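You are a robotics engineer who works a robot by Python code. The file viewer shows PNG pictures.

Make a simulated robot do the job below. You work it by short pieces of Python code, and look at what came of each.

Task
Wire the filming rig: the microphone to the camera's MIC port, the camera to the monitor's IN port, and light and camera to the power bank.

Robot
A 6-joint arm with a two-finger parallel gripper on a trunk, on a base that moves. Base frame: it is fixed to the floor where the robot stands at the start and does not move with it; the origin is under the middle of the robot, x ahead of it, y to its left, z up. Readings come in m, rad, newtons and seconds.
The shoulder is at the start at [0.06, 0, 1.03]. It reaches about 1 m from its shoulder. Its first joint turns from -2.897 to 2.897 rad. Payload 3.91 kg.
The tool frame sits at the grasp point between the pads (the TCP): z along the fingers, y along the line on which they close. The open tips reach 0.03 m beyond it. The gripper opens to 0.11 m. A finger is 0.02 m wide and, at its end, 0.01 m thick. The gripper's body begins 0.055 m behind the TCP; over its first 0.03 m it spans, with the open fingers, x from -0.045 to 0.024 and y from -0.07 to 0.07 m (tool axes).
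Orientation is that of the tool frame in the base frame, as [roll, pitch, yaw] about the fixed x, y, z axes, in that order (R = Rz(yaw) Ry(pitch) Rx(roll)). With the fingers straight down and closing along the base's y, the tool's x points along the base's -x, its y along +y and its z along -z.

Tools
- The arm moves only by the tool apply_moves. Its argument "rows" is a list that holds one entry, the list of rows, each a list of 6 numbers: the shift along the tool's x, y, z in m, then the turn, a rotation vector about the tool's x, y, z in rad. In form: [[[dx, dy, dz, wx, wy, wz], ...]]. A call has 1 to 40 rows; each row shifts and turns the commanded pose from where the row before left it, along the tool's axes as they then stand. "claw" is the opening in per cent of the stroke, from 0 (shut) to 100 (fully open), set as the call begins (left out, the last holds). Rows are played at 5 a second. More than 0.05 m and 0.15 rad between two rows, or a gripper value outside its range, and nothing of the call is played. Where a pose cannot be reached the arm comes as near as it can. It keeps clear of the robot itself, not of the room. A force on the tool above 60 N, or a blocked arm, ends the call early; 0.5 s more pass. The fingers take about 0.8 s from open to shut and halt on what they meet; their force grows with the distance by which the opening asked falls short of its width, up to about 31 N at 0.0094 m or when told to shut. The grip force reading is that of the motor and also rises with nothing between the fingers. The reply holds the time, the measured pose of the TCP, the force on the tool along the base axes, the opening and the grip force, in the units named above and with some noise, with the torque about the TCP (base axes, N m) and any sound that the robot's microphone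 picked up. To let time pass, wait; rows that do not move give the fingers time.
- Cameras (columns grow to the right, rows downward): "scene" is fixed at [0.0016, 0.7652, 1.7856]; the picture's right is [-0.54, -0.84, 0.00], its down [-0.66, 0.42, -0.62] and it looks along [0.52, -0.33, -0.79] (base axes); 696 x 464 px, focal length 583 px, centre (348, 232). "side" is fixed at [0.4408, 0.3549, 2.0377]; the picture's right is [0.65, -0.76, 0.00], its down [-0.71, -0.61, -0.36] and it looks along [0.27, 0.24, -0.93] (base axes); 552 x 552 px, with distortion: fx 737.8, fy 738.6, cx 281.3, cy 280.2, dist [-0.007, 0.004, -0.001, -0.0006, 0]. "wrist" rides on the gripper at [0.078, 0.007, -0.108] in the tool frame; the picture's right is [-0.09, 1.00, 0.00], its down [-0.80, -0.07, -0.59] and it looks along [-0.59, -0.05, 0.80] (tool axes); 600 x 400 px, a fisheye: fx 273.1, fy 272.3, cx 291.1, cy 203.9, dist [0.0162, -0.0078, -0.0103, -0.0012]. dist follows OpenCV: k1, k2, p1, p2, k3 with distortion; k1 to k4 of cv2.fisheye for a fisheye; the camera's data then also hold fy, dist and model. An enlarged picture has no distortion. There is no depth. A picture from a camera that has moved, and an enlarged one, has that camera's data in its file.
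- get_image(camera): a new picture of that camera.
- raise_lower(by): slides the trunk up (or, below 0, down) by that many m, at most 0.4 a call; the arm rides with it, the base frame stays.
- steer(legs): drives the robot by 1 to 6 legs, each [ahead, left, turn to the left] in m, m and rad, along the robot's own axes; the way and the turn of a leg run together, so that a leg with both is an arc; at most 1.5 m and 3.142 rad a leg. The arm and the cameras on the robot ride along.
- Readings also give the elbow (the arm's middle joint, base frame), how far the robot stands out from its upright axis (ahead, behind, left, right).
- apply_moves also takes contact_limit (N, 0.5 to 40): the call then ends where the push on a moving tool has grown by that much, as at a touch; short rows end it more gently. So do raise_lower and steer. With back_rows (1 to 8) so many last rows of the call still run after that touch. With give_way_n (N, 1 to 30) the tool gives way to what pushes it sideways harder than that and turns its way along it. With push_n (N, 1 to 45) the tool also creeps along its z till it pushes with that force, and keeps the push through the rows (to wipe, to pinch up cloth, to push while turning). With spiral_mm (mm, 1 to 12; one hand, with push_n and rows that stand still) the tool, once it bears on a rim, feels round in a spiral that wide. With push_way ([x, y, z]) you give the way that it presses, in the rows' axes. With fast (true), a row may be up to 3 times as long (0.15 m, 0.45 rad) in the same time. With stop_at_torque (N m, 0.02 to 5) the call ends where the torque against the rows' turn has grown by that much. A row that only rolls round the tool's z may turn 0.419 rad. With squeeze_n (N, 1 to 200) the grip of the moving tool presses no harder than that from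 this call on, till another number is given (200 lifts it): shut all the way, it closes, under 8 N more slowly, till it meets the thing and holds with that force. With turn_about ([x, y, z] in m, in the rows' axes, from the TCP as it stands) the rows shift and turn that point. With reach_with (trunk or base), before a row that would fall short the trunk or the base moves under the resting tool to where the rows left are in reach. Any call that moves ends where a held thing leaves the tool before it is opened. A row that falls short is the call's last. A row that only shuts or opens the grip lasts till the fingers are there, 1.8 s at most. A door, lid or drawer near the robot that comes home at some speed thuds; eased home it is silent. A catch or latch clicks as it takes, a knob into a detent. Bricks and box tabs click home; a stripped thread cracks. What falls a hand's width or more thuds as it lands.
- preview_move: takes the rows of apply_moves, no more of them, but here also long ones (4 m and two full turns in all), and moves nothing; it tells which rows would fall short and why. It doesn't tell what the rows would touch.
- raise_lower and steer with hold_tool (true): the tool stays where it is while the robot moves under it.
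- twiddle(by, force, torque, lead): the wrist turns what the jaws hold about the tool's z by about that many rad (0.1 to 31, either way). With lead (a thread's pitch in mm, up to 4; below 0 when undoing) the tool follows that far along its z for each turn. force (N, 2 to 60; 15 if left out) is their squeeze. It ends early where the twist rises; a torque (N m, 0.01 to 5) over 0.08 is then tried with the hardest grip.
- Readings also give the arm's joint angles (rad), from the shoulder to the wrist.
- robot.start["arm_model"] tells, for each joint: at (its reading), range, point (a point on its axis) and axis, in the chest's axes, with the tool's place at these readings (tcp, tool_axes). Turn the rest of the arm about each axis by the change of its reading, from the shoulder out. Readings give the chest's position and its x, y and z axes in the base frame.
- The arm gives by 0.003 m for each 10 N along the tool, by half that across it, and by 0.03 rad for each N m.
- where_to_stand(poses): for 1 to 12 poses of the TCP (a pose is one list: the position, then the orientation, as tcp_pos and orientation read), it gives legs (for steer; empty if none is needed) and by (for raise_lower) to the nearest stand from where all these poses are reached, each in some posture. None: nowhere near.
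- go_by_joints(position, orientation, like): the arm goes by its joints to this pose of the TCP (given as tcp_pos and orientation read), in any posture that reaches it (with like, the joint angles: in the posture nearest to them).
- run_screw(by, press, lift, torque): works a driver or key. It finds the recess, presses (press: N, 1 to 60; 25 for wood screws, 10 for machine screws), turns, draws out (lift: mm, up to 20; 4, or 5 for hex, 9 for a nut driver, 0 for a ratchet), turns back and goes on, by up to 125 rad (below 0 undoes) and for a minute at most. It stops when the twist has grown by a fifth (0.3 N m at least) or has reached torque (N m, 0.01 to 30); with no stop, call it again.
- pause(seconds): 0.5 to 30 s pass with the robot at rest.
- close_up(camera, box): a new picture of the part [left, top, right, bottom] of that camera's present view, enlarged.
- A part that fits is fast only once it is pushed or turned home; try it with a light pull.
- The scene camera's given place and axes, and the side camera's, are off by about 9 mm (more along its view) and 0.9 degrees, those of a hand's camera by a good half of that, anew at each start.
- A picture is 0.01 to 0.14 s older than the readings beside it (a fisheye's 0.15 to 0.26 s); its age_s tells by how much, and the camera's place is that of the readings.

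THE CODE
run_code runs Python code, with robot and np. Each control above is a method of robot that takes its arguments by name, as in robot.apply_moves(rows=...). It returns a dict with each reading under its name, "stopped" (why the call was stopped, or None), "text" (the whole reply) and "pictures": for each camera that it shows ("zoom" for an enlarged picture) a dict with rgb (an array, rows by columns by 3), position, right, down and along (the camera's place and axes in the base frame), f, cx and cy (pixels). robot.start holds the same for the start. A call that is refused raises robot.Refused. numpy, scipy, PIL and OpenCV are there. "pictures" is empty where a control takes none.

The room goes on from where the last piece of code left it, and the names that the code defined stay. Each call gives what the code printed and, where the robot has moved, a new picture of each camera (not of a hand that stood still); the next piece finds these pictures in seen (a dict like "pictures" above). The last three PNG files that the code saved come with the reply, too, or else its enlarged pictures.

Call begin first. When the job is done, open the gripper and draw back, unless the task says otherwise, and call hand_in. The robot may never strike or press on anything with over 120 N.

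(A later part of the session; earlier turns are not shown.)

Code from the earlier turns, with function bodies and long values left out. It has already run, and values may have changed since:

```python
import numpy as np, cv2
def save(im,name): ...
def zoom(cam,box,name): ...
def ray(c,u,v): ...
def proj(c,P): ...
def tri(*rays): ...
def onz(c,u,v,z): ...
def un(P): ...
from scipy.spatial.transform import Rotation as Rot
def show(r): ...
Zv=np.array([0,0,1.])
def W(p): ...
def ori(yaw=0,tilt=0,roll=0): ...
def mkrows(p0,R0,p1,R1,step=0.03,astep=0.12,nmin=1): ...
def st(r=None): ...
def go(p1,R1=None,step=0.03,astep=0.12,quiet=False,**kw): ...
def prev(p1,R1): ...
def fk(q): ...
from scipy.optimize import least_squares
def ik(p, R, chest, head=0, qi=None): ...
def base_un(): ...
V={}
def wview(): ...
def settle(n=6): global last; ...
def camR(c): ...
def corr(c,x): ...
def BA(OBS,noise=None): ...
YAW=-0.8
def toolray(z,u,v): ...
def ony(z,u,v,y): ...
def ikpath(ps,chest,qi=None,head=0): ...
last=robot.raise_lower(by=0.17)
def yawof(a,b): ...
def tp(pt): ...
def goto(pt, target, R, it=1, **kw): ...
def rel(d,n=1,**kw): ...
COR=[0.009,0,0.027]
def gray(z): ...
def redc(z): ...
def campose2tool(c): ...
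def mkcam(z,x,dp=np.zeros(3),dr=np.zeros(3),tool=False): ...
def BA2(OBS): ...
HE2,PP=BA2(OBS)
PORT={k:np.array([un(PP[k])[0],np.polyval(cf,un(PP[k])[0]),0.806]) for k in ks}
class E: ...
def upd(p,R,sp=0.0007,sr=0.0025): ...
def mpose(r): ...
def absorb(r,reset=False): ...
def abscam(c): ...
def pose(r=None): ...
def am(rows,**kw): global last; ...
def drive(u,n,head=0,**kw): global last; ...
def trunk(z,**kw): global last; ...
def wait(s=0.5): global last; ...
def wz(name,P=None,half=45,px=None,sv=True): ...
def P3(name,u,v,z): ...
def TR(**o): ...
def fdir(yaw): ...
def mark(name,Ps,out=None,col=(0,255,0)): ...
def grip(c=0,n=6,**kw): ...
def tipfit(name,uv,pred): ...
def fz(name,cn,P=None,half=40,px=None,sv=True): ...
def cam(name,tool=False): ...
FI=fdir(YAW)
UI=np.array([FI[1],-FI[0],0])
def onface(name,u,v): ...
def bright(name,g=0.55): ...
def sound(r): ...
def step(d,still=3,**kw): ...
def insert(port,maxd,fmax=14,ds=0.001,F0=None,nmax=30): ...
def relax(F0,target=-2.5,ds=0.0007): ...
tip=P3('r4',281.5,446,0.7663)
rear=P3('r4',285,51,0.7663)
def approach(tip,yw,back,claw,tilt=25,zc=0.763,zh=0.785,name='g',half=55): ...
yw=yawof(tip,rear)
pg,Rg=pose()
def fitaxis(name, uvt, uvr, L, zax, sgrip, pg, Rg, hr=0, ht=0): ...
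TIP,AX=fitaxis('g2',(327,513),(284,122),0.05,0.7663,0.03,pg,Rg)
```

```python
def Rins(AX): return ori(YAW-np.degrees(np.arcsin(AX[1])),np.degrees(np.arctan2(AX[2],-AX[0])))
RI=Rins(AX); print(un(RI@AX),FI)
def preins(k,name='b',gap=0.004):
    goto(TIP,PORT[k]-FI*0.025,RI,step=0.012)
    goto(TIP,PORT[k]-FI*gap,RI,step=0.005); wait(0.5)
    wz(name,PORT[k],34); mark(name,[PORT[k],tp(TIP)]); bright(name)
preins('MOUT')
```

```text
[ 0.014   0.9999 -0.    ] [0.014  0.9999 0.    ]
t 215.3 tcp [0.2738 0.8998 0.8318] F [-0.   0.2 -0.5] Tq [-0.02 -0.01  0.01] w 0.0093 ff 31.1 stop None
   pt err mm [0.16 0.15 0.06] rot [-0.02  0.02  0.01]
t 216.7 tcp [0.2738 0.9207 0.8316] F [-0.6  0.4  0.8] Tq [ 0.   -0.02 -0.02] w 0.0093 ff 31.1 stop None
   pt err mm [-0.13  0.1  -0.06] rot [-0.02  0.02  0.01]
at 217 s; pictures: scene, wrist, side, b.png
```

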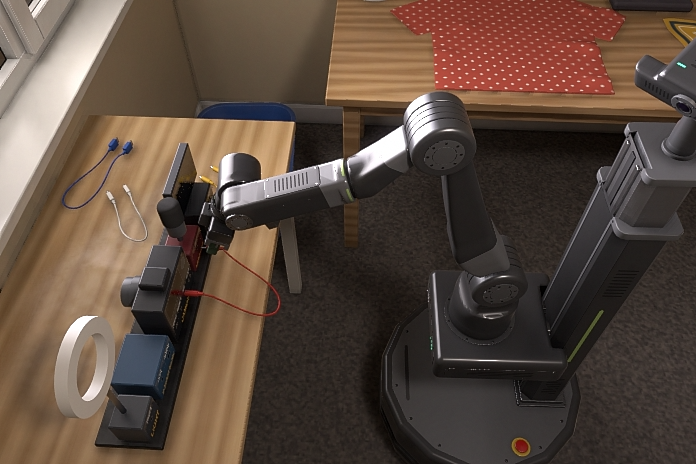

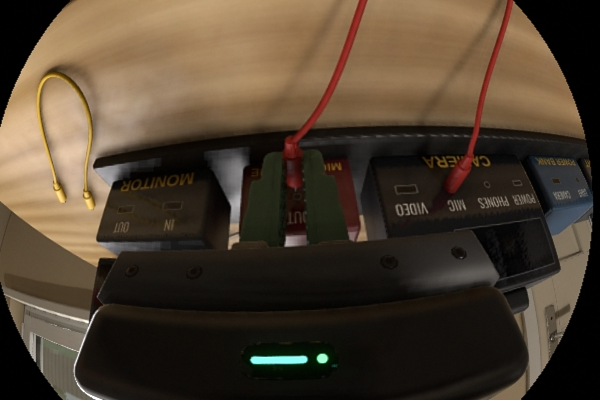

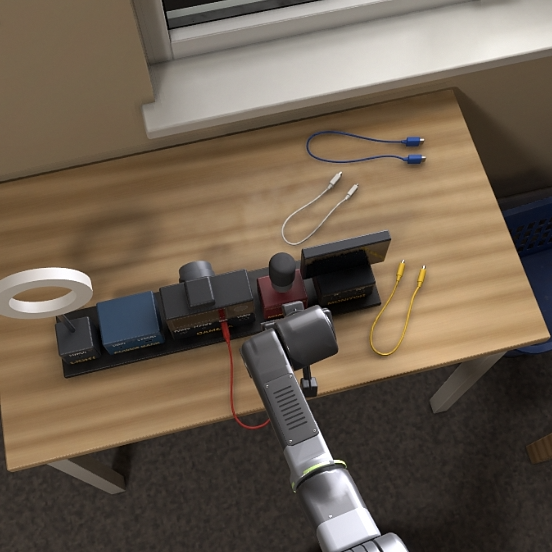

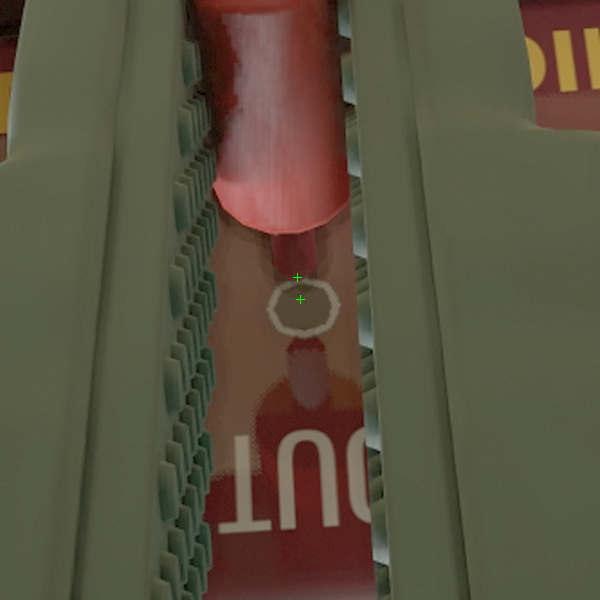

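```python
def insert(port,maxd,fmax=14,ds=0.001,F0=None,nmax=35,first=0.0):
    F0=wait(1.5) if F0 is None else F0
    c=FI*first; tot=0
    for i in range(nmax):
        F,r=step(FI*ds+c,still=4); F=F-F0
        fa,fu,fz_=-F@FI,F@UI,F[2]
        p,R=mpose(r); d=(un(p+R@TIP)-port)
        print(i,'depth %.1f lat %.1f %.1f'%(d@FI*1000,d@UI*1000,d[2]*1000),'Fax %.1f Fu %.1f Fz %.1f'%(fa,fu,fz_),'w',r['width'],sound(r),r['stopped'] or '')
        c=np.zeros(3)
        if abs(fu)>1.8: c+=UI*np.clip(fu*0.0001,-0.0005,0.0005)
        if abs(fz_)>1.8: c+=Zv*np.clip(fz_*0.0001,-0.0005,0.0005)
        if fa>fmax or d@FI>maxd or r['stopped']: break
        if fa>6 and d@FI<0.0015: print('blocked at the rim'); break
    return F0
pt=PORT['MOUT']
step(-UI*0.0002)
F0=insert(pt,0.019,fmax=16,first=0.002)
wz('b',pt,45); bright('b')
```

```text
0 depth -1.8 lat -1.8 -1.4 Fax 0.7 Fu 0.1 Fz 0.7 w 0.0093 [] 
1 depth -0.4 lat 0.3 -0.3 Fax -0.2 Fu -0.0 Fz 0.4 w 0.0093 [] 
2 depth 0.8 lat -1.2 -0.7 Fax 0.1 Fu 0.2 Fz -0.4 w 0.0093 [] 
3 depth 0.4 lat -1.1 0.0 Fax 0.1 Fu -0.1 Fz 0.8 w 0.0093 [] 
4 depth 1.6 lat -0.9 -0.4 Fax 0.3 Fu 0.6 Fz 1.1 w 0.0093 [] 
5 depth 2.6 lat -0.8 -1.5 Fax 0.6 Fu -0.7 Fz 1.4 w 0.0093 [] 
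6 depth 6.1 lat 0.2 0.2 Fax 1.3 Fu 1.8 Fz 1.2 w 0.0093 [] 
7 depth 6.4 lat 0.1 0.2 Fax 2.7 Fu 1.5 Fz 0.0 w 0.0093 [] 
8 depth 6.8 lat 0.2 0.2 Fax 2.2 Fu 1.1 Fz 1.6 w 0.0093 [] 
9 depth 6.4 lat -0.8 -0.8 Fax 4.0 Fu 0.6 Fz 0.4 w 0.0093 [] 
10 depth 8.4 lat 0.2 0.0 Fax 3.2 Fu -1.8 Fz 2.0 w 0.0093 [] 
11 depth 8.8 lat 0.2 -0.4 Fax 3.4 Fu 0.5 Fz 2.4 w 0.0093 [] 
12 depth 9.5 lat 0.1 -0.4 Fax 3.6 Fu -1.5 Fz 2.5 w 0.0093 [] 
13 depth 9.6 lat -0.3 -0.7 Fax 5.5 Fu -1.7 Fz 0.6 w 0.0093 [] 
14 depth 9.6 lat -0.3 -0.7 Fax 6.1 Fu -0.5 Fz 0.0 w 0.0093 [] 
15 depth 11.5 lat -0.7 0.1 Fax 8.0 Fu 0.6 Fz 1.3 w 0.0093 [] 
16 depth 12.0 lat -0.7 0.0 Fax 9.9 Fu -0.3 Fz 1.0 w 0.0093 [] 
17 depth 12.1 lat -0.7 0.1 Fax 9.7 Fu 0.6 Fz 1.7 w 0.0093 [] 
18 depth 14.4 lat -0.3 -0.7 Fax 7.8 Fu -2.4 Fz 1.6 w 0.0093 [] 
19 depth 15.5 lat -1.2 -0.8 Fax 8.5 Fu 0.7 Fz 1.7 w 0.0093 ['heard: snap'] 
20 depth 15.5 lat -1.2 -0.8 Fax 7.9 Fu 0.8 Fz 2.2 w 0.0093 [] 
21 depth 16.1 lat -1.2 -0.8 Fax 9.2 Fu 1.0 Fz 2.0 w 0.0093 [] 
22 depth 15.0 lat -1.0 -0.0 Fax 10.7 Fu 0.5 Fz 0.3 w 0.0093 [] 
23 depth 15.0 lat -0.9 -0.2 Fax 13.2 Fu -0.4 Fz 0.2 w 0.0093 [] 
   (filter reset, off by [-0.  -4.7  0.2] [-0.78  0.09  0.12] )
24 depth 15.0 lat -0.9 -0.2 Fax 18.0 Fu -0.7 Fz 1.4 w 0.0093 []
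at 247 s; pictures: scene, wrist, side, b.png
```

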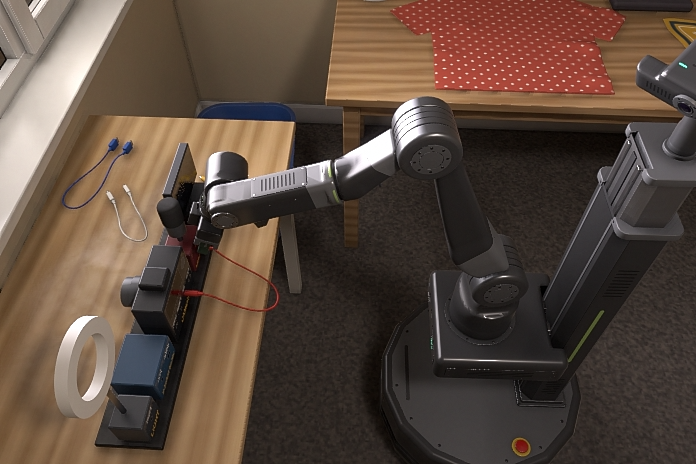

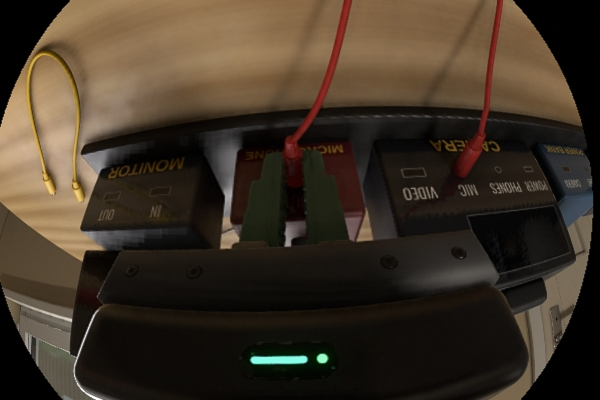

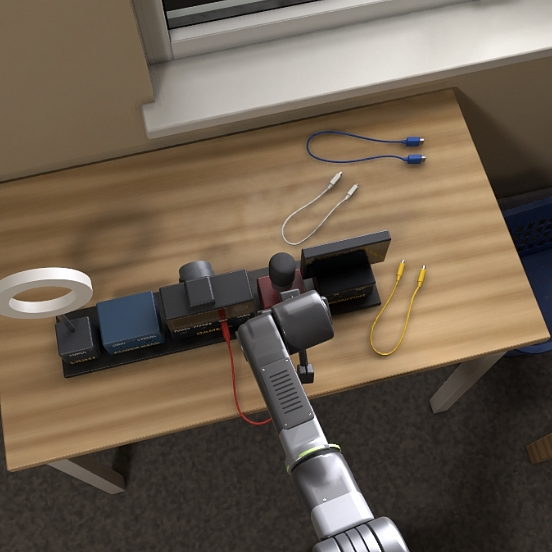

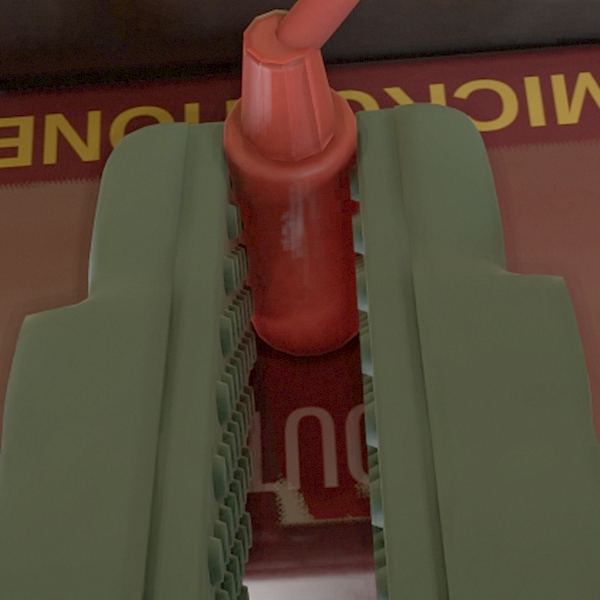

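```python
def release(k,claw=18,name='b'):
    relax(F0)
    step(FI*0.0007)
    grip(claw)
    rel(-FI*0.015+Zv*0.03,5)
    rel(-FI*0.025+Zv*0.03,3); wait(0.5)
    wz(name,PORT[k],60); bright(name); fz('c','scene',PORT[k]-FI*0.02,25)
release('MOUT')
```

```text
Fax 11.0 [ -1.9 -10.9   0. ] []
Fax 6.1 [-0.6 -6.1 -0.6] []
Fax 3.3 [-0.4 -3.3 -1.3] []
   (filter reset, off by [-0.2  3.8 -0.2] [ 0.8  -0.04 -0.07] )
Fax -0.3 [ 1.5  0.3 -0.4] []
Fax -0.9 [-0.4  0.9 -2.7] []
Fax -0.0 [-2.9  0.1 -1.4] []
Fax -4.0 [-3.   4.  -0.2] []
t 258.4 tcp [0.2734 0.9394 0.8317] F [-0.   0.6  0.2] Tq [-0.05  0.    0.  ] w 0.0201 ff 0.0 stop None
t 259.8 tcp [0.2735 0.924  0.8618] F [ 0.5  1.1 -0.4] Tq [ 0.02  0.03 -0.02] w 0.0201 ff 0.1 stop None
t 260.8 tcp [0.2734 0.8991 0.8921] F [-1.2 -0.   0.4] Tq [-0.01  0.03  0.02] w 0.0201 ff 0.0 stop None
at 261 s; pictures: scene, wrist, side, b.png, c.png
```

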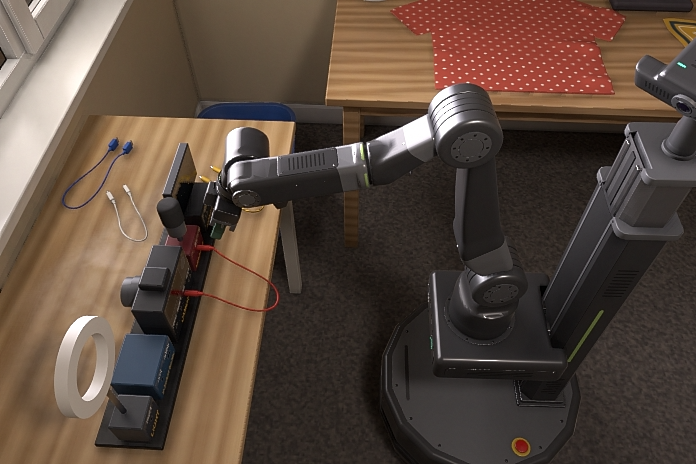

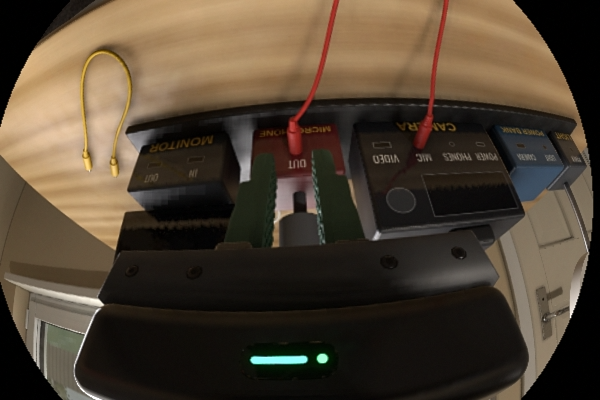

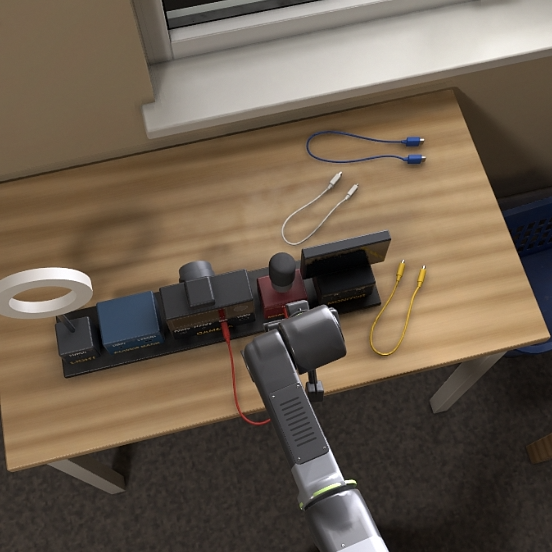

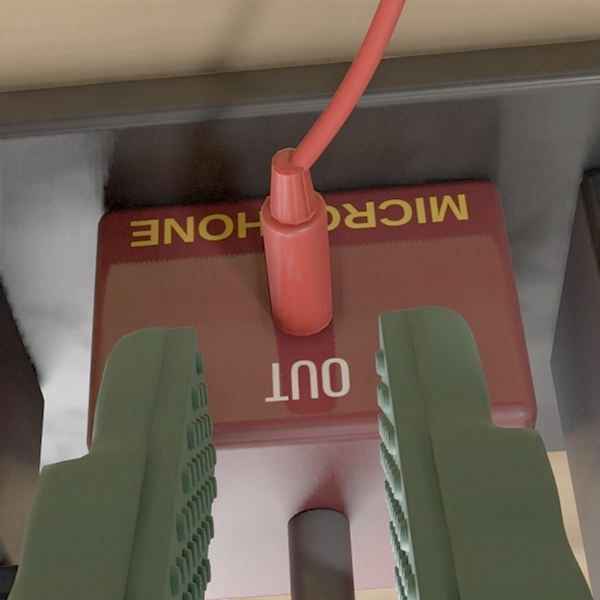

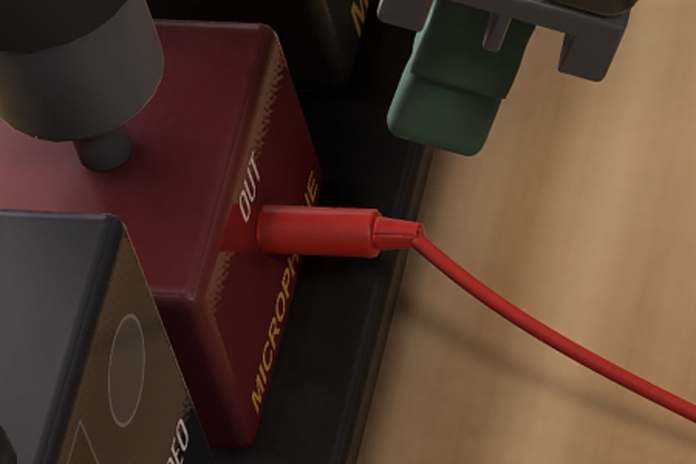

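```python
fz('s1','side',px=(170,120),half=45); fz('s2','side',px=(420,85),half=70); fz('s3','scene',px=(70,140),half=70);
```

```text
at 261 s; pictures: s1.png, s2.png, s3.png
```

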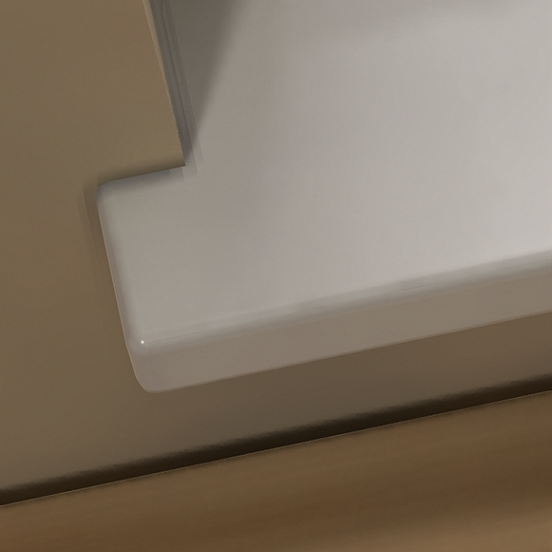

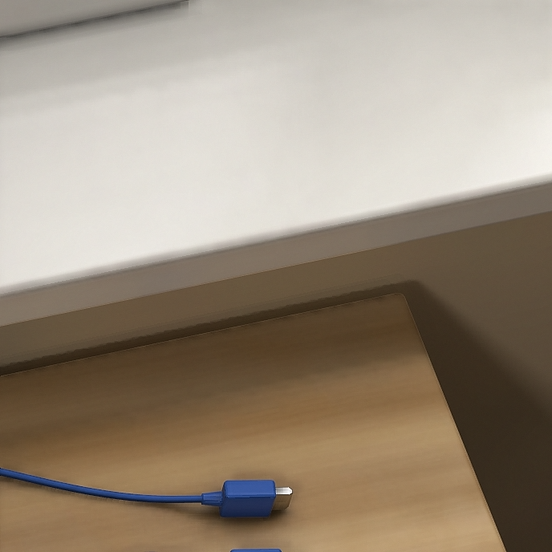

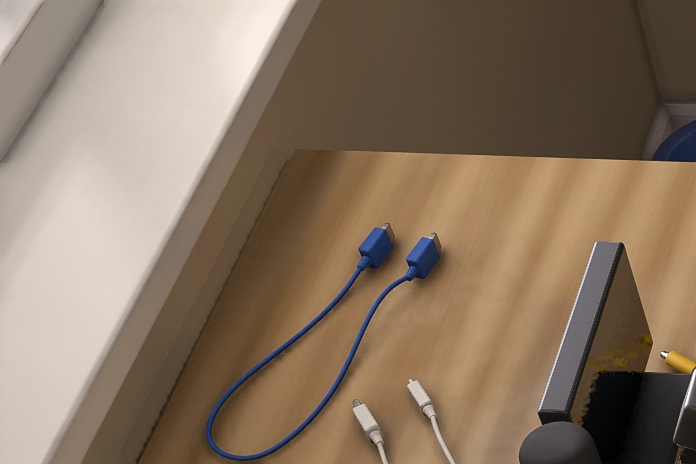

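```python
go([0.33,0.86,0.95],ori(0,10))
trunk(1.0)
drive(0.45,0.50)
go([0.60,1.21,1.10],ori(0,0),claw=0)
go([0.60,1.22,0.90],ori(0,0)); wait()
wz('s4',px=(300,150),half=110); print(last['joint angles'])
```

```text
(filter reset, off by [1.4 1.9 4.7] [ 0.03 -0.03  0.11] )
t 262.4 tcp [0.3314 0.8619 0.9547] F [ 0.4 -0.1  0.1] Tq [ 0.03  0.01 -0.03] w 0.0201 ff 0.0 stop None
   err [1.3671 1.9055 4.7   ] [ 0.03 -0.03  0.11]
chest 1.0009
t 265.9 tcp [0.3318 0.8638 1.1926] F [-0.1  0.  -0.3] Tq [0.02 0.03 0.04] w 0.0201 ff 0.0 stop None
base (array([0.4508, 0.5062]), np.float64(0.006500610601174683)) None
t 268.2 tcp [0.513  1.0956 1.1919] F [ 0.9 -0.   0. ] Tq [-0.   -0.01  0.03] w 0.0201 ff 0.1 stop None
t 269.9 tcp [0.6007 1.2086 1.1006] F [ 0.3 -0.  -0.2] Tq [ 0.01 -0.01  0.01] w 0.0 ff 22.4 stop None
   err [ 0.6792 -1.4054  0.6209] [ 0.03 -0.02  0.03]
t 272.4 tcp [0.6001 1.2189 0.9006] F [0.1 0.3 0.2] Tq [0.02 0.02 0.04] w 0.0 ff 22.7 stop None
   err [ 0.0615 -1.1361  0.5534] [ 0.06 -0.01  0.02]
[0.133, 1.007, 0.0, 0.901, 0.0, 1.23, -0.126]
at 273 s; pictures: scene, wrist, side, s4.png
```

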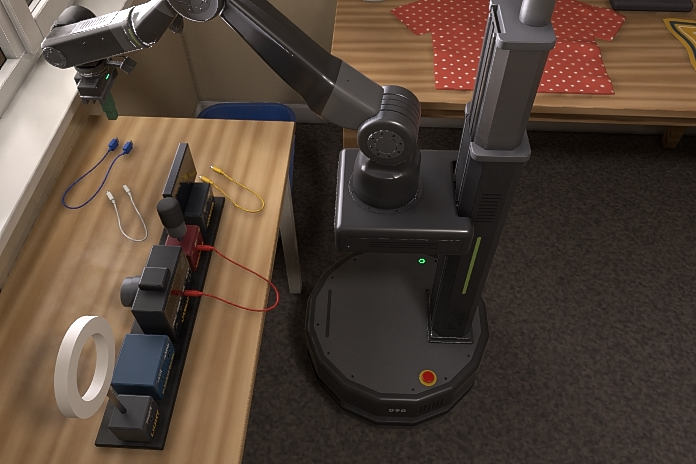

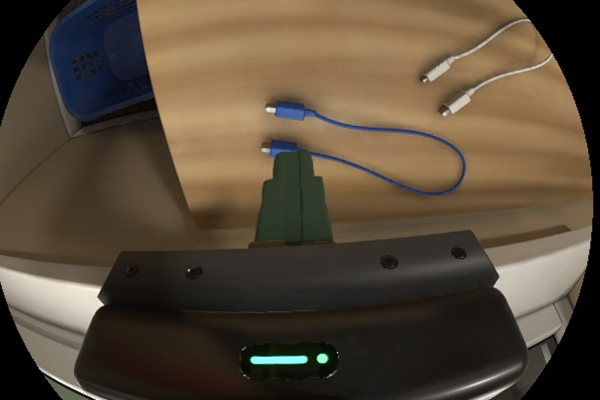

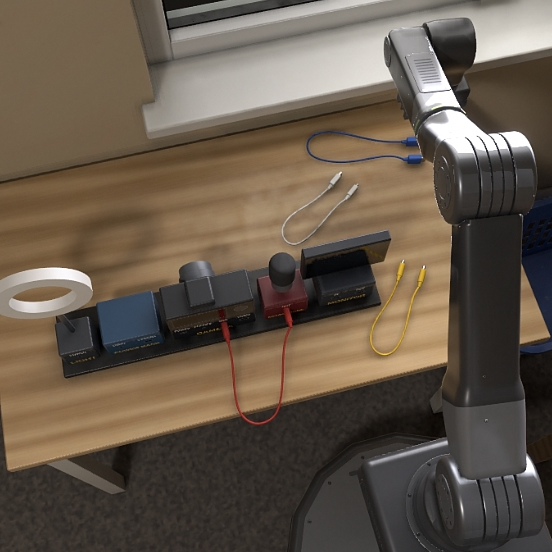

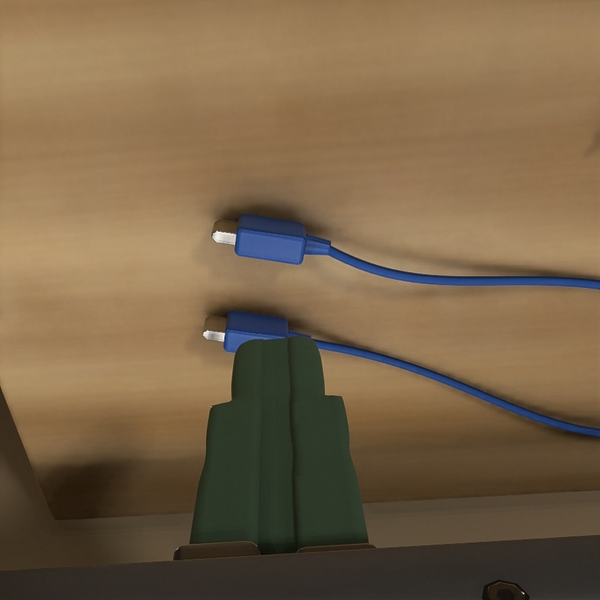

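```python
c=robot.get_image(camera='wrist')['pictures']['wrist']; c['est']=pose(); V['wf']=c
def line_plane(name,a,b):
    o,d1=ray(cam(name),*a);_,d2=ray(cam(name),*b); n=np.cross(d1,d2); return o,n
def hit(name,uv,pl):
    o,d=ray(cam(name),*uv); return un(o+d*((pl[0]-o)@pl[1])/(d@pl[1]))
pl=line_plane('s2',(0,326),(551,211))
for uv in [(540,238),(580,230),(60,263),(20,258)]: print(hit('wf',uv,pl))
pl2=line_plane('s2',(0,298),(551,185))
for uv in [(540,265),(50,292)]: print('top',hit('wf',uv,pl2))
print(P3('s4',57,519,0.761),P3('s4',600,490,0.761))
wz('s5',px=(540,245),half=45); wz('s6',px=(55,275),half=45);
```

```text
[0.3215 1.3326 0.8545]
[0.2266 1.3287 0.8622]
[0.8978 1.3254 0.8542]
[1.0119 1.3233 0.8552]
top [0.3732 1.3163 0.9012]
top [0.8419 1.2991 0.9155]
[0.7319 1.3593 0.761 ] [0.4414 1.3636 0.761 ]
at 273 s; pictures: s5.png, s6.png
```

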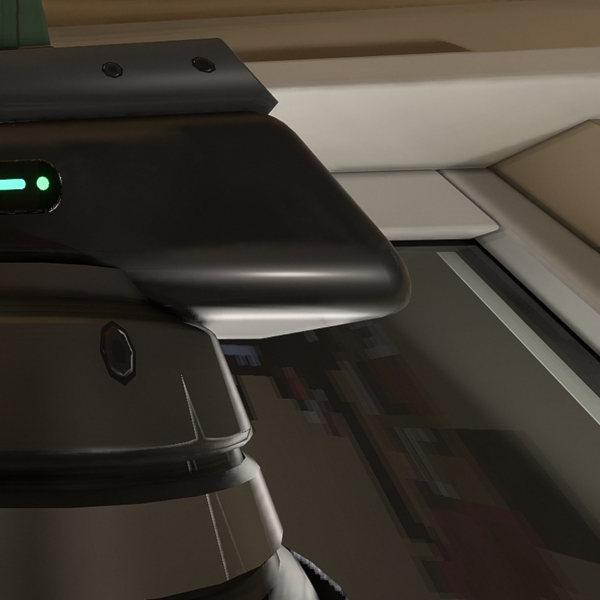

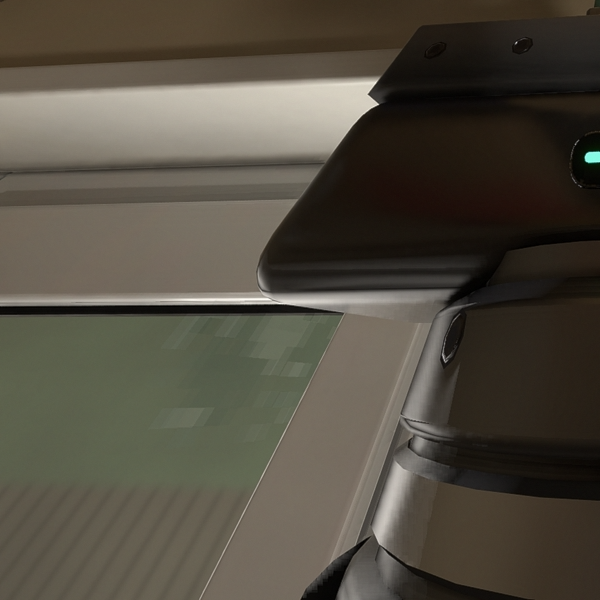

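```python
ZT=0.7608
print([np.linalg.norm(P3('b1',*a,0.7807)-P3('b1',*b,0.7807)) for a,b in [((243,190),(384,210)),((315,199),(312,257))]])
c2=P3('s4',271,246,0.7807); print(c2,un(PP['B2c']))
PE=np.array([0.010,0,0.029])
def path(pt,Ps,R,**kw):
    p,R0=pose(); cur=tp(pt); rows=[]
    for P in Ps:
        rows.append(list(map(float,R0.T@W(np.array(P)-cur)))+[0,0,0]); cur=np.array(P)
    r=am(rows,**kw); st(); return r
def tiparc(c,d,b,h,a1=35,n=14):
    r=np.hypot(b,h); a0=-np.arctan2(b,h); piv=np.array([c[0],c[1],ZT])+d*b/2
    return [piv+d*r*np.sin(a)+Zv*r*np.cos(a) for a in np.linspace(a0,np.radians(a1),n)]
c2=un(PP['B2c']); ywb=yawof(un(PP['B2t']),c2); print(ywb, yawof(un(PP['B1t']),un(PP['B1c'])))
d=-fdir(ywb+90); R=ori(ywb+90,0); b=0.0106;h=0.014
s=np.array([c2[0],c2[1],ZT+h])-d*(b/2+0.004)
goto(PE,s+Zv*0.03,R)
goto(PE,s+Zv*0.012,R,step=0.006); wait()
wz('a',c2,50); mark('a',[c2,un(PP['B1c'])]); fz('b','scene',c2,25);
```

```text
[np.float64(0.025060130607088477), np.float64(0.010256409420504486)]
[0.6022 1.2158 0.7807] [0.6012 1.2151 0.7806]
-103.1542938094841 -103.17607476091858
t 274.0 tcp [0.6056 1.2346 0.8338] F [-0.2 -1.5  0.2] Tq [ 0.    0.   -0.04] w 0.0 ff 23.3 stop None
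   pt err mm [-0.    0.74 -0.03] rot [ 0.02  0.03 -0.05]
t 274.9 tcp [0.6054 1.2344 0.8154] F [ 0.9 -0.7 -0.1] Tq [ 0.07 -0.03  0.02] w 0.0 ff 22.6 stop None
   pt err mm [-0.15  0.51 -0.38] rot [ 0.02  0.02 -0.05]
at 275 s; pictures: scene, wrist, side, a.png, b.png
```

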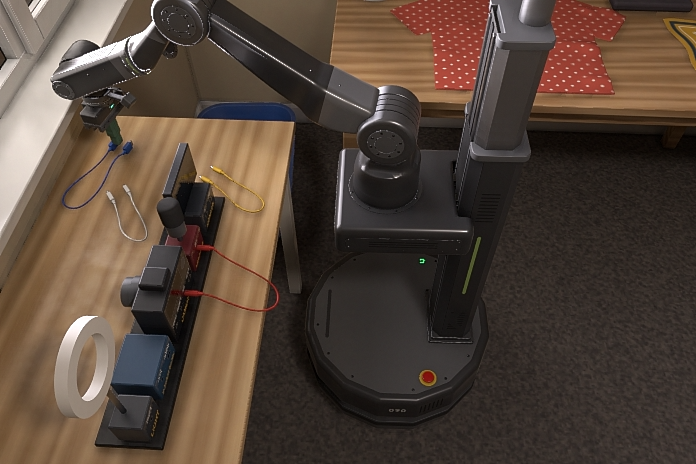

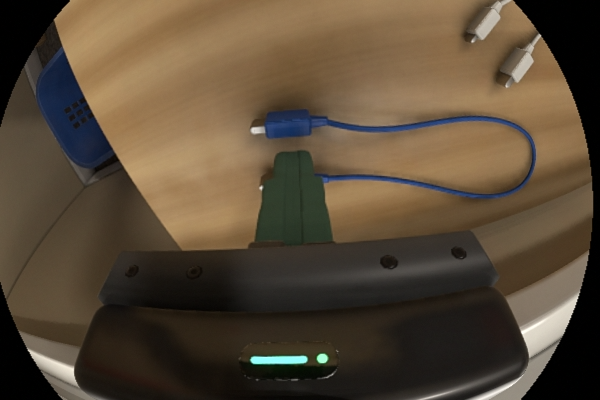

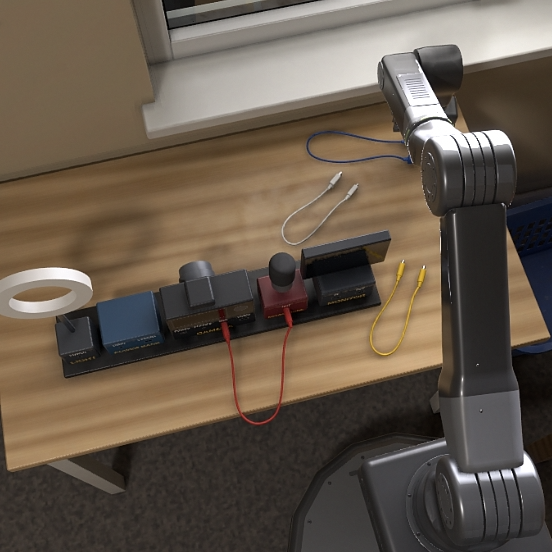

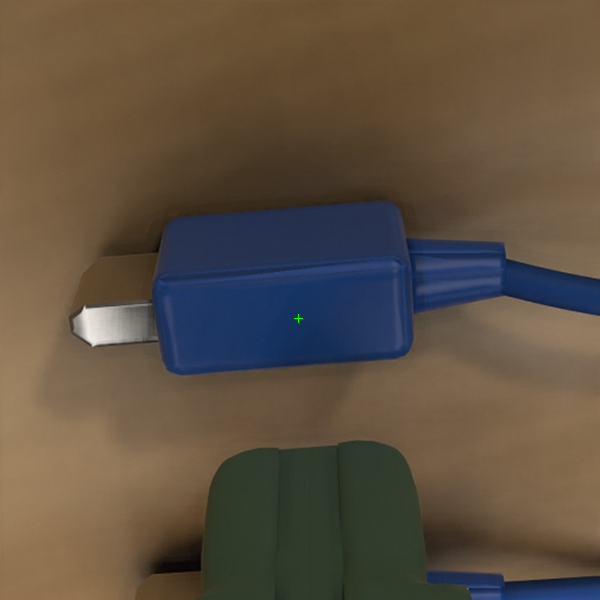

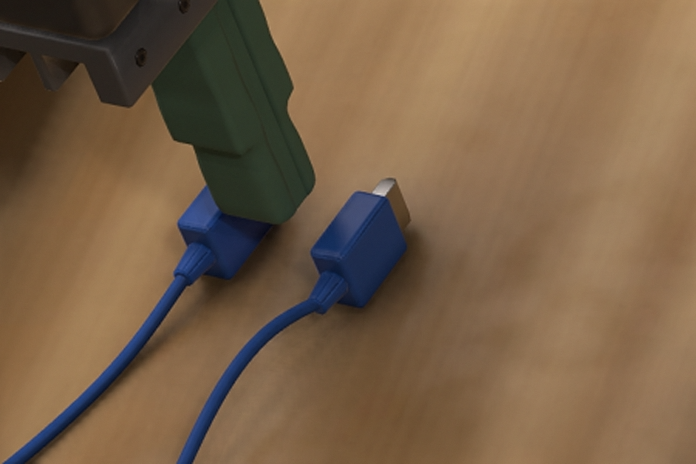

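```python
goto(PE,s,R,step=0.004)
arc=tiparc(c2,d,b,h)
path(PE,[s+d*0.002]+arc,R); wait()
wz('a',c2+d*0.012,50); fz('b','scene',c2,25);
```

```text
t 276.3 tcp [0.6054 1.2341 0.804 ] F [-0.3 -0.5  0.4] Tq [-0.03 -0.05  0.  ] w 0.0 ff 22.7 stop None
   pt err mm [-0.12  0.14  0.21] rot [ 0.01  0.02 -0.04]
t 279.6 tcp [0.6    1.2101 0.8043] F [0.7 0.1 0.6] Tq [ 0.03 -0.03  0.01] w 0.0 ff 23.1 stop None
at 280 s; pictures: scene, wrist, side, a.png, b.png
```

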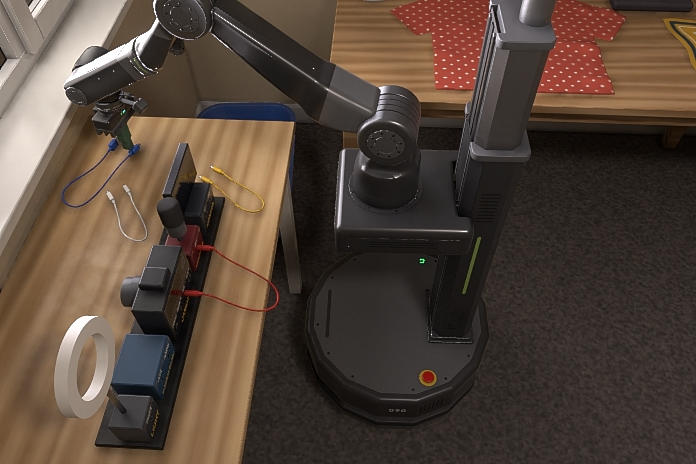

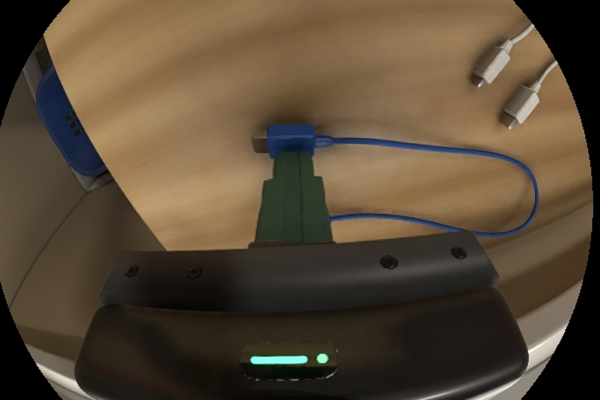

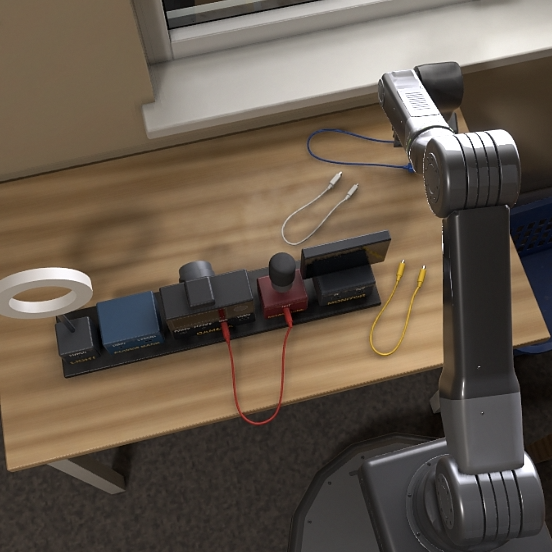

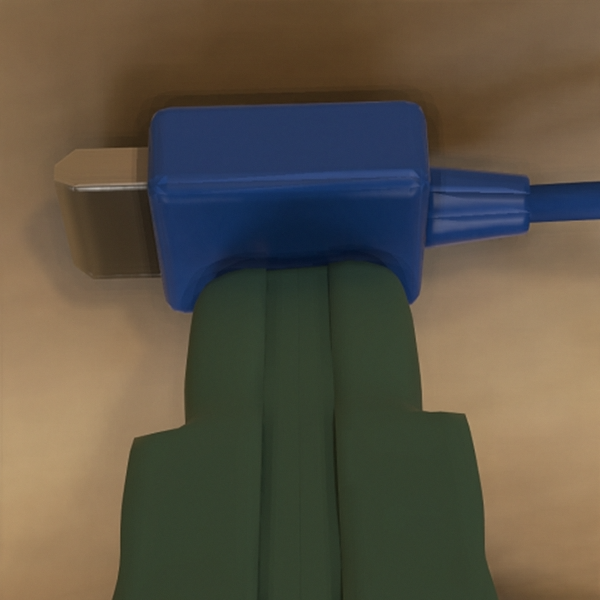

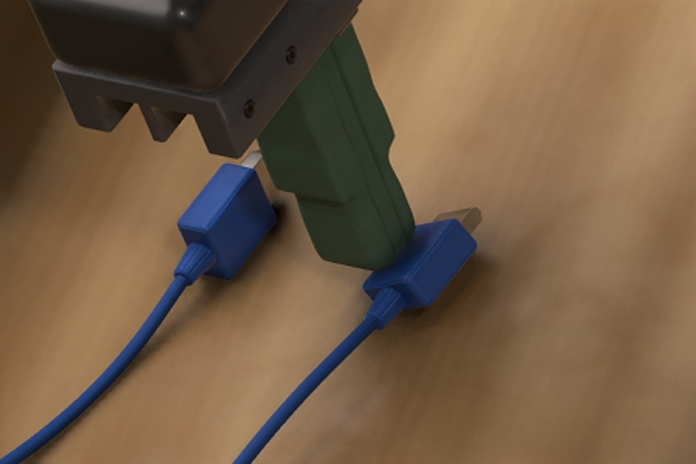

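```python
cur=tp(PE); print(cur)
path(PE,[cur+d*0.001-Zv*0.001,cur+d*0.002-Zv*0.002,cur+d*0.002-Zv*0.003],R); wait(1)
z1=fz('b','scene',c2,25,sv=False)['rgb']
path(PE,[tp(PE)+Zv*0.002*i for i in range(1,8)],R); wait(1)
z2=fz('b','scene',c2,25,sv=False)['rgb']
save(np.hstack([z1[:,150:600],z2[:,150:600]]),'b.png')
wz('a',c2+d*0.012,50); fz('c','scene',c2+[-0.09,0.02,-0.01],50);
```

```text
[0.5977 1.2004 0.7753]
t 281.5 tcp [0.5995 1.2082 0.8015] F [ 0.1  0.7 -0.1] Tq [-0.02  0.01  0.02] w 0.0 ff 22.8 stop None
t 284.2 tcp [0.5996 1.2084 0.8154] F [ 0.1  0.4 -0.1] Tq [0.04 0.01 0.  ] w 0.0 ff 22.9 stop None
at 285 s; pictures: scene, wrist, side, b.png, a.png, c.png
```

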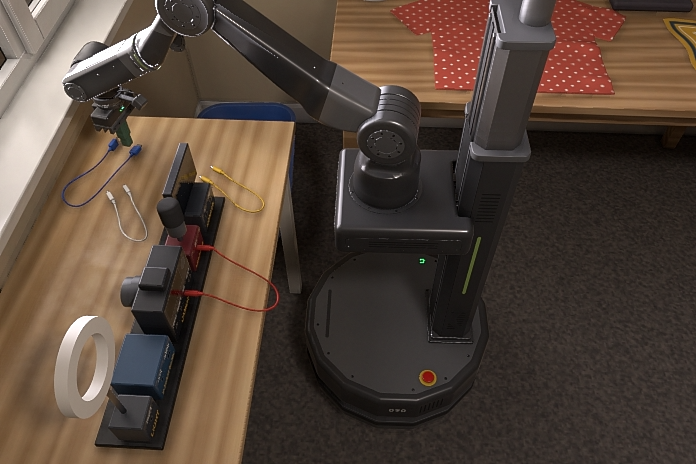

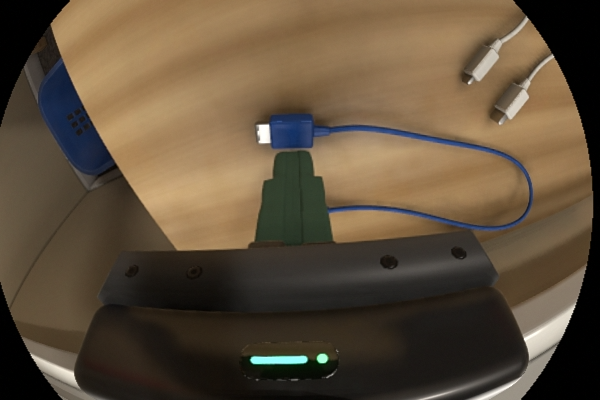

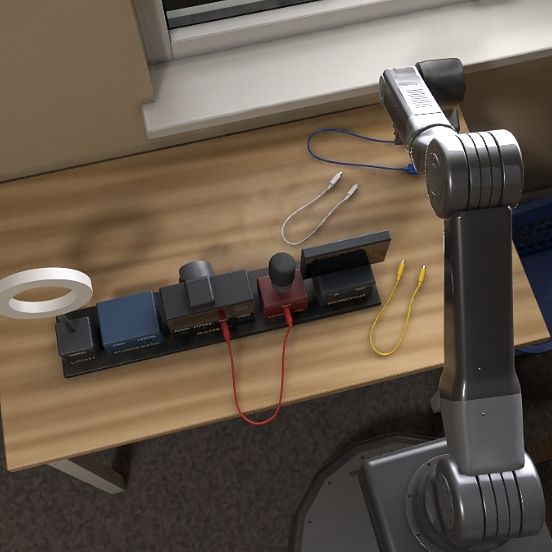

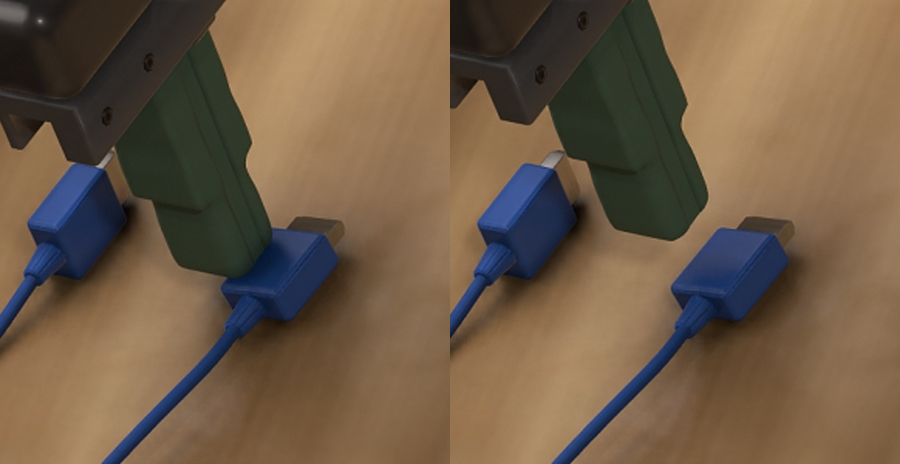

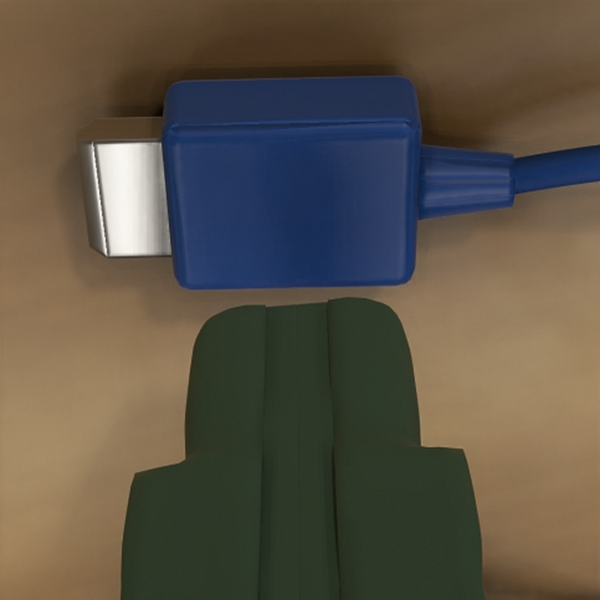

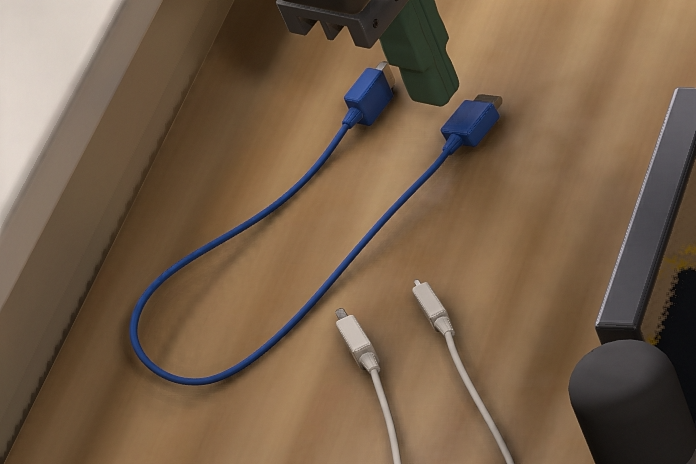

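```python
V['h0']=V['a']
Q=[P3('h0',*p,ZT+0.0103) for p in [(165,126),(421,121),(414,285),(176,289)]]; print(np.array(Q),np.linalg.norm(Q[0]-Q[1]),np.linalg.norm(Q[1]-Q[2]))
ch=np.mean(Q,0); yw=yawof((Q[0]+Q[3])/2,(Q[1]+Q[2])/2); print(ch,yw)
rel([0,-0.01,0.05],3)
go(ch+fdir(yw)*0.025+[0,0,0.085],ori(yw,0),claw=30); wait(); wz('h1',ch,40)
go(ch+fdir(yw)*0.005+[0,0,0.05],ori(yw,25)); wait(); wz('h2',ch,45); print(last['joint angles'])
```

```text
[[0.6064 1.1843 0.7711]
 [0.5818 1.1919 0.7711]
 [0.5872 1.2088 0.7711]
 [0.6116 1.2013 0.7711]] 0.025727219593670372 0.017790965419979498
[0.5968 1.1966 0.7711] -107.13845901240165
t 286.2 tcp [0.5998 1.1986 0.8657] F [ 0.4  0.8 -0.5] Tq [-0.01  0.    0.02] w 0.0 ff 22.8 stop None
t 289.4 tcp [0.6204 1.1895 0.856 ] F [-0.1 -0.6  1. ] Tq [-0.02  0.01 -0.02] w 0.0333 ff 0.1 stop None
   err [-0.226   0.3066 -0.0816] [-0.02 -0.    0.01]
t 291.1 tcp [0.6014 1.1949 0.8211] F [ 0.  -0.2  1.1] Tq [-0.01  0.    0.04] w 0.0333 ff 0.2 stop None
   err [-0.1178 -0.1452  0.    ] [0.   0.   0.01]
[0.019, 1.122, 0.0, 1.059, -0.466, 1.133, 2.094]
at 292 s; pictures: scene, wrist, side, h1.png, h2.png
```

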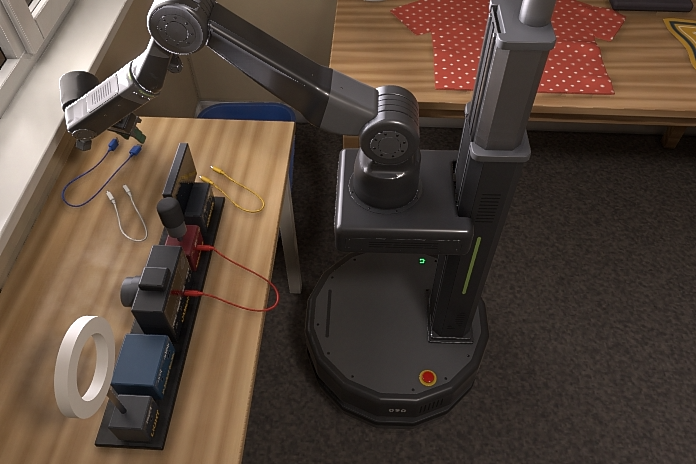

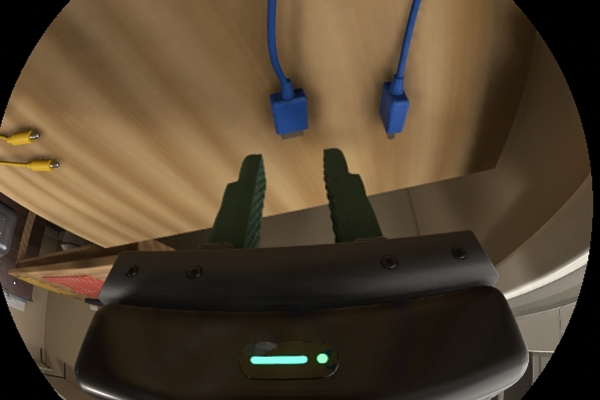

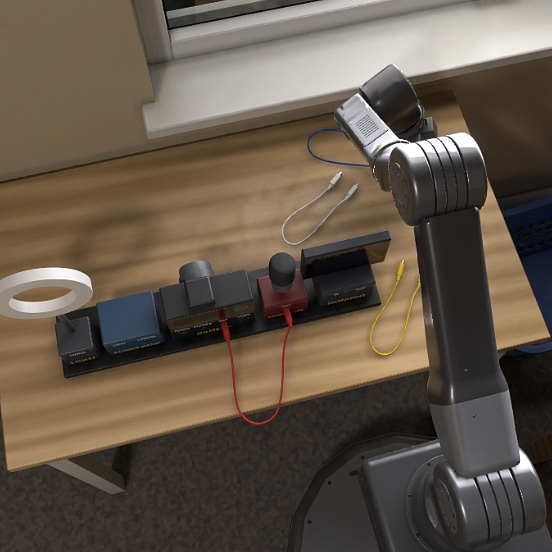

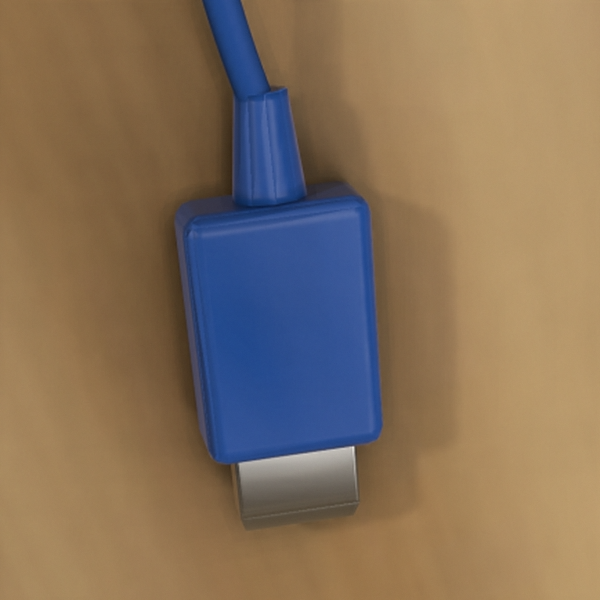

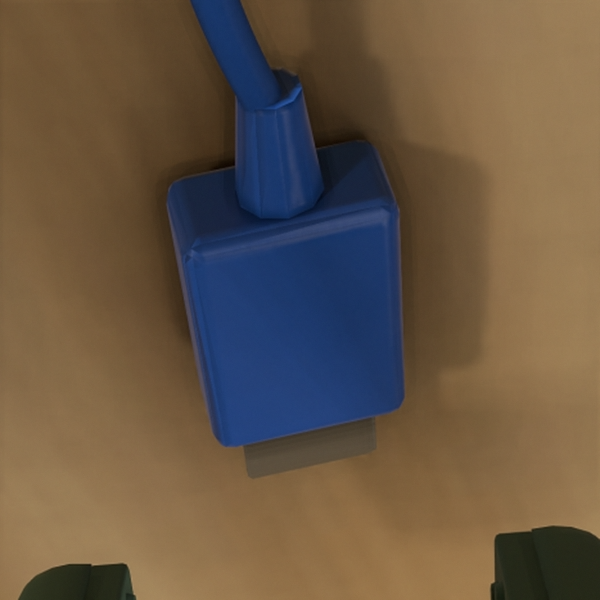

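```python
def plugR(yaw,pitch,roll):
    f=fdir(yaw); l=np.cross(Zv,f)
    R=np.stack([f,l,Zv],1)
    return R@Rot.from_euler('y',-pitch,degrees=True).as_matrix()@Rot.from_euler('x',roll,degrees=True).as_matrix()
# dims: Lb,W,T (body), Lm,wm,tm (metal), Lr (relief); origin = centre of body's front face
def feats(D):
    Lb,Wb,Tb,Lm,wm,tm,Lr=D; e=0.0003
    return dict(FL=(-e,Wb/2-e,Tb/2-e),FR=(-e,-Wb/2+e,Tb/2-e),BL=(-Lb+e,Wb/2-e,Tb/2-e),BR=(-Lb+e,-Wb/2+e,Tb/2-e),
      bL=(-Lb+e,Wb/2-e,-Tb/2+e),bR=(-Lb+e,-Wb/2+e,-Tb/2+e),fL=(-e,Wb/2-e,-Tb/2+e),fR=(-e,-Wb/2+e,-Tb/2+e),ML=(Lm,wm/2,tm/2),MR=(Lm,-wm/2,tm/2),RE=(-Lb-Lr,0,0))
def fitplug(obs,x0,D,freeD=False,tool=False,shift=0.0005):
    vs=list(obs)
    def res(x):
        Dd=x[6:13] if freeD else D; Fe=feats(Dd); R=plugR(*x[3:6]); out=[(x[6:13]-D)/0.002 if freeD else (x[6:13]-D)/1e-6, x[13:]/shift]
        for j,v in enumerate(vs):
            c=cam(v)
            for k,uv in obs[v].items(): out.append((proj(c,W(x[:3]+x[13+3*j:16+3*j]+R@np.array(Fe[k])))-uv)/2.0)
        return np.concatenate(out)
    s=least_squares(res,np.r_[x0,D,np.zeros(3*len(vs))],x_scale=np.r_[[.001]*3,[1]*3,[.001]*(7+3*len(vs))])
    x=s.x; sd=np.sqrt(np.diag(np.linalg.inv(s.jac.T@s.jac)))
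    print('pos',x[:3],'ypr',x[3:6].round(1),'sd',sd[3:6].round(1),'dims',(x[6:13]*1000).round(1),'rms',np.sqrt(np.mean(s.fun**2)).round(2))
    return x[:6],x[6:13]
def drawplug(name,x,D,out=None):
    im=V[name]['rgb'].copy(); Fe=feats(D); R=plugR(*x[3:6]); c=cam(name)
    P={k:proj(c,W(x[:3]+R@np.array(v))) for k,v in Fe.items()}
    for a,b_ in [('FL','FR'),('FR','BR'),('BR','BL'),('BL','FL'),('BL','bL'),('BR','bR'),('bL','bR'),('ML','MR')]:
        cv2.line(im,tuple(int(round(t)) for t in P[a]),tuple(int(round(t)) for t in P[b_]),(0,255,0),1,cv2.LINE_AA)
    cv2.drawMarker(im,tuple(int(round(t)) for t in P['RE']),(0,255,0),cv2.MARKER_CROSS,9,1)
    save(im,(out or name)+'.png')
DH=np.array([0.026,0.020,0.0105,0.008,0.0135,0.0045,0.010])
obs={'h0':dict(FR=(165,126),BR=(421,121),BL=(414,285),FL=(176,289),MR=(93,143),ML=(107,255),RE=(514,180),fR=(169,82),bR=(412,77)),
'h1':dict(FR=(213,464),FL=(383,440),BL=(366,196),BR=(185,219),MR=(243,520),ML=(358,502),RE=(261,95)),
'h2':dict(FR=(217,448),FL=(405,407),BL=(398,203),BR=(186,250),MR=(249,478),ML=(376,450),RE=(271,90),bR=(167,182),bL=(370,140))}
xh,DH=fitplug(obs,[0.609,1.193,0.767,-107,0,0],DH,freeD=True)
for v in obs: drawplug(v,xh,DH)
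```

```text
pos [0.6089 1.1914 0.7687] ypr [-107.1    0.   -10.3] sd [0.2 0.4 0.5] dims [25.7 19.7  9.5  7.2 13.6  4.5  9.9] rms 0.63
at 292 s; pictures: h0.png, h1.png, h2.png
```

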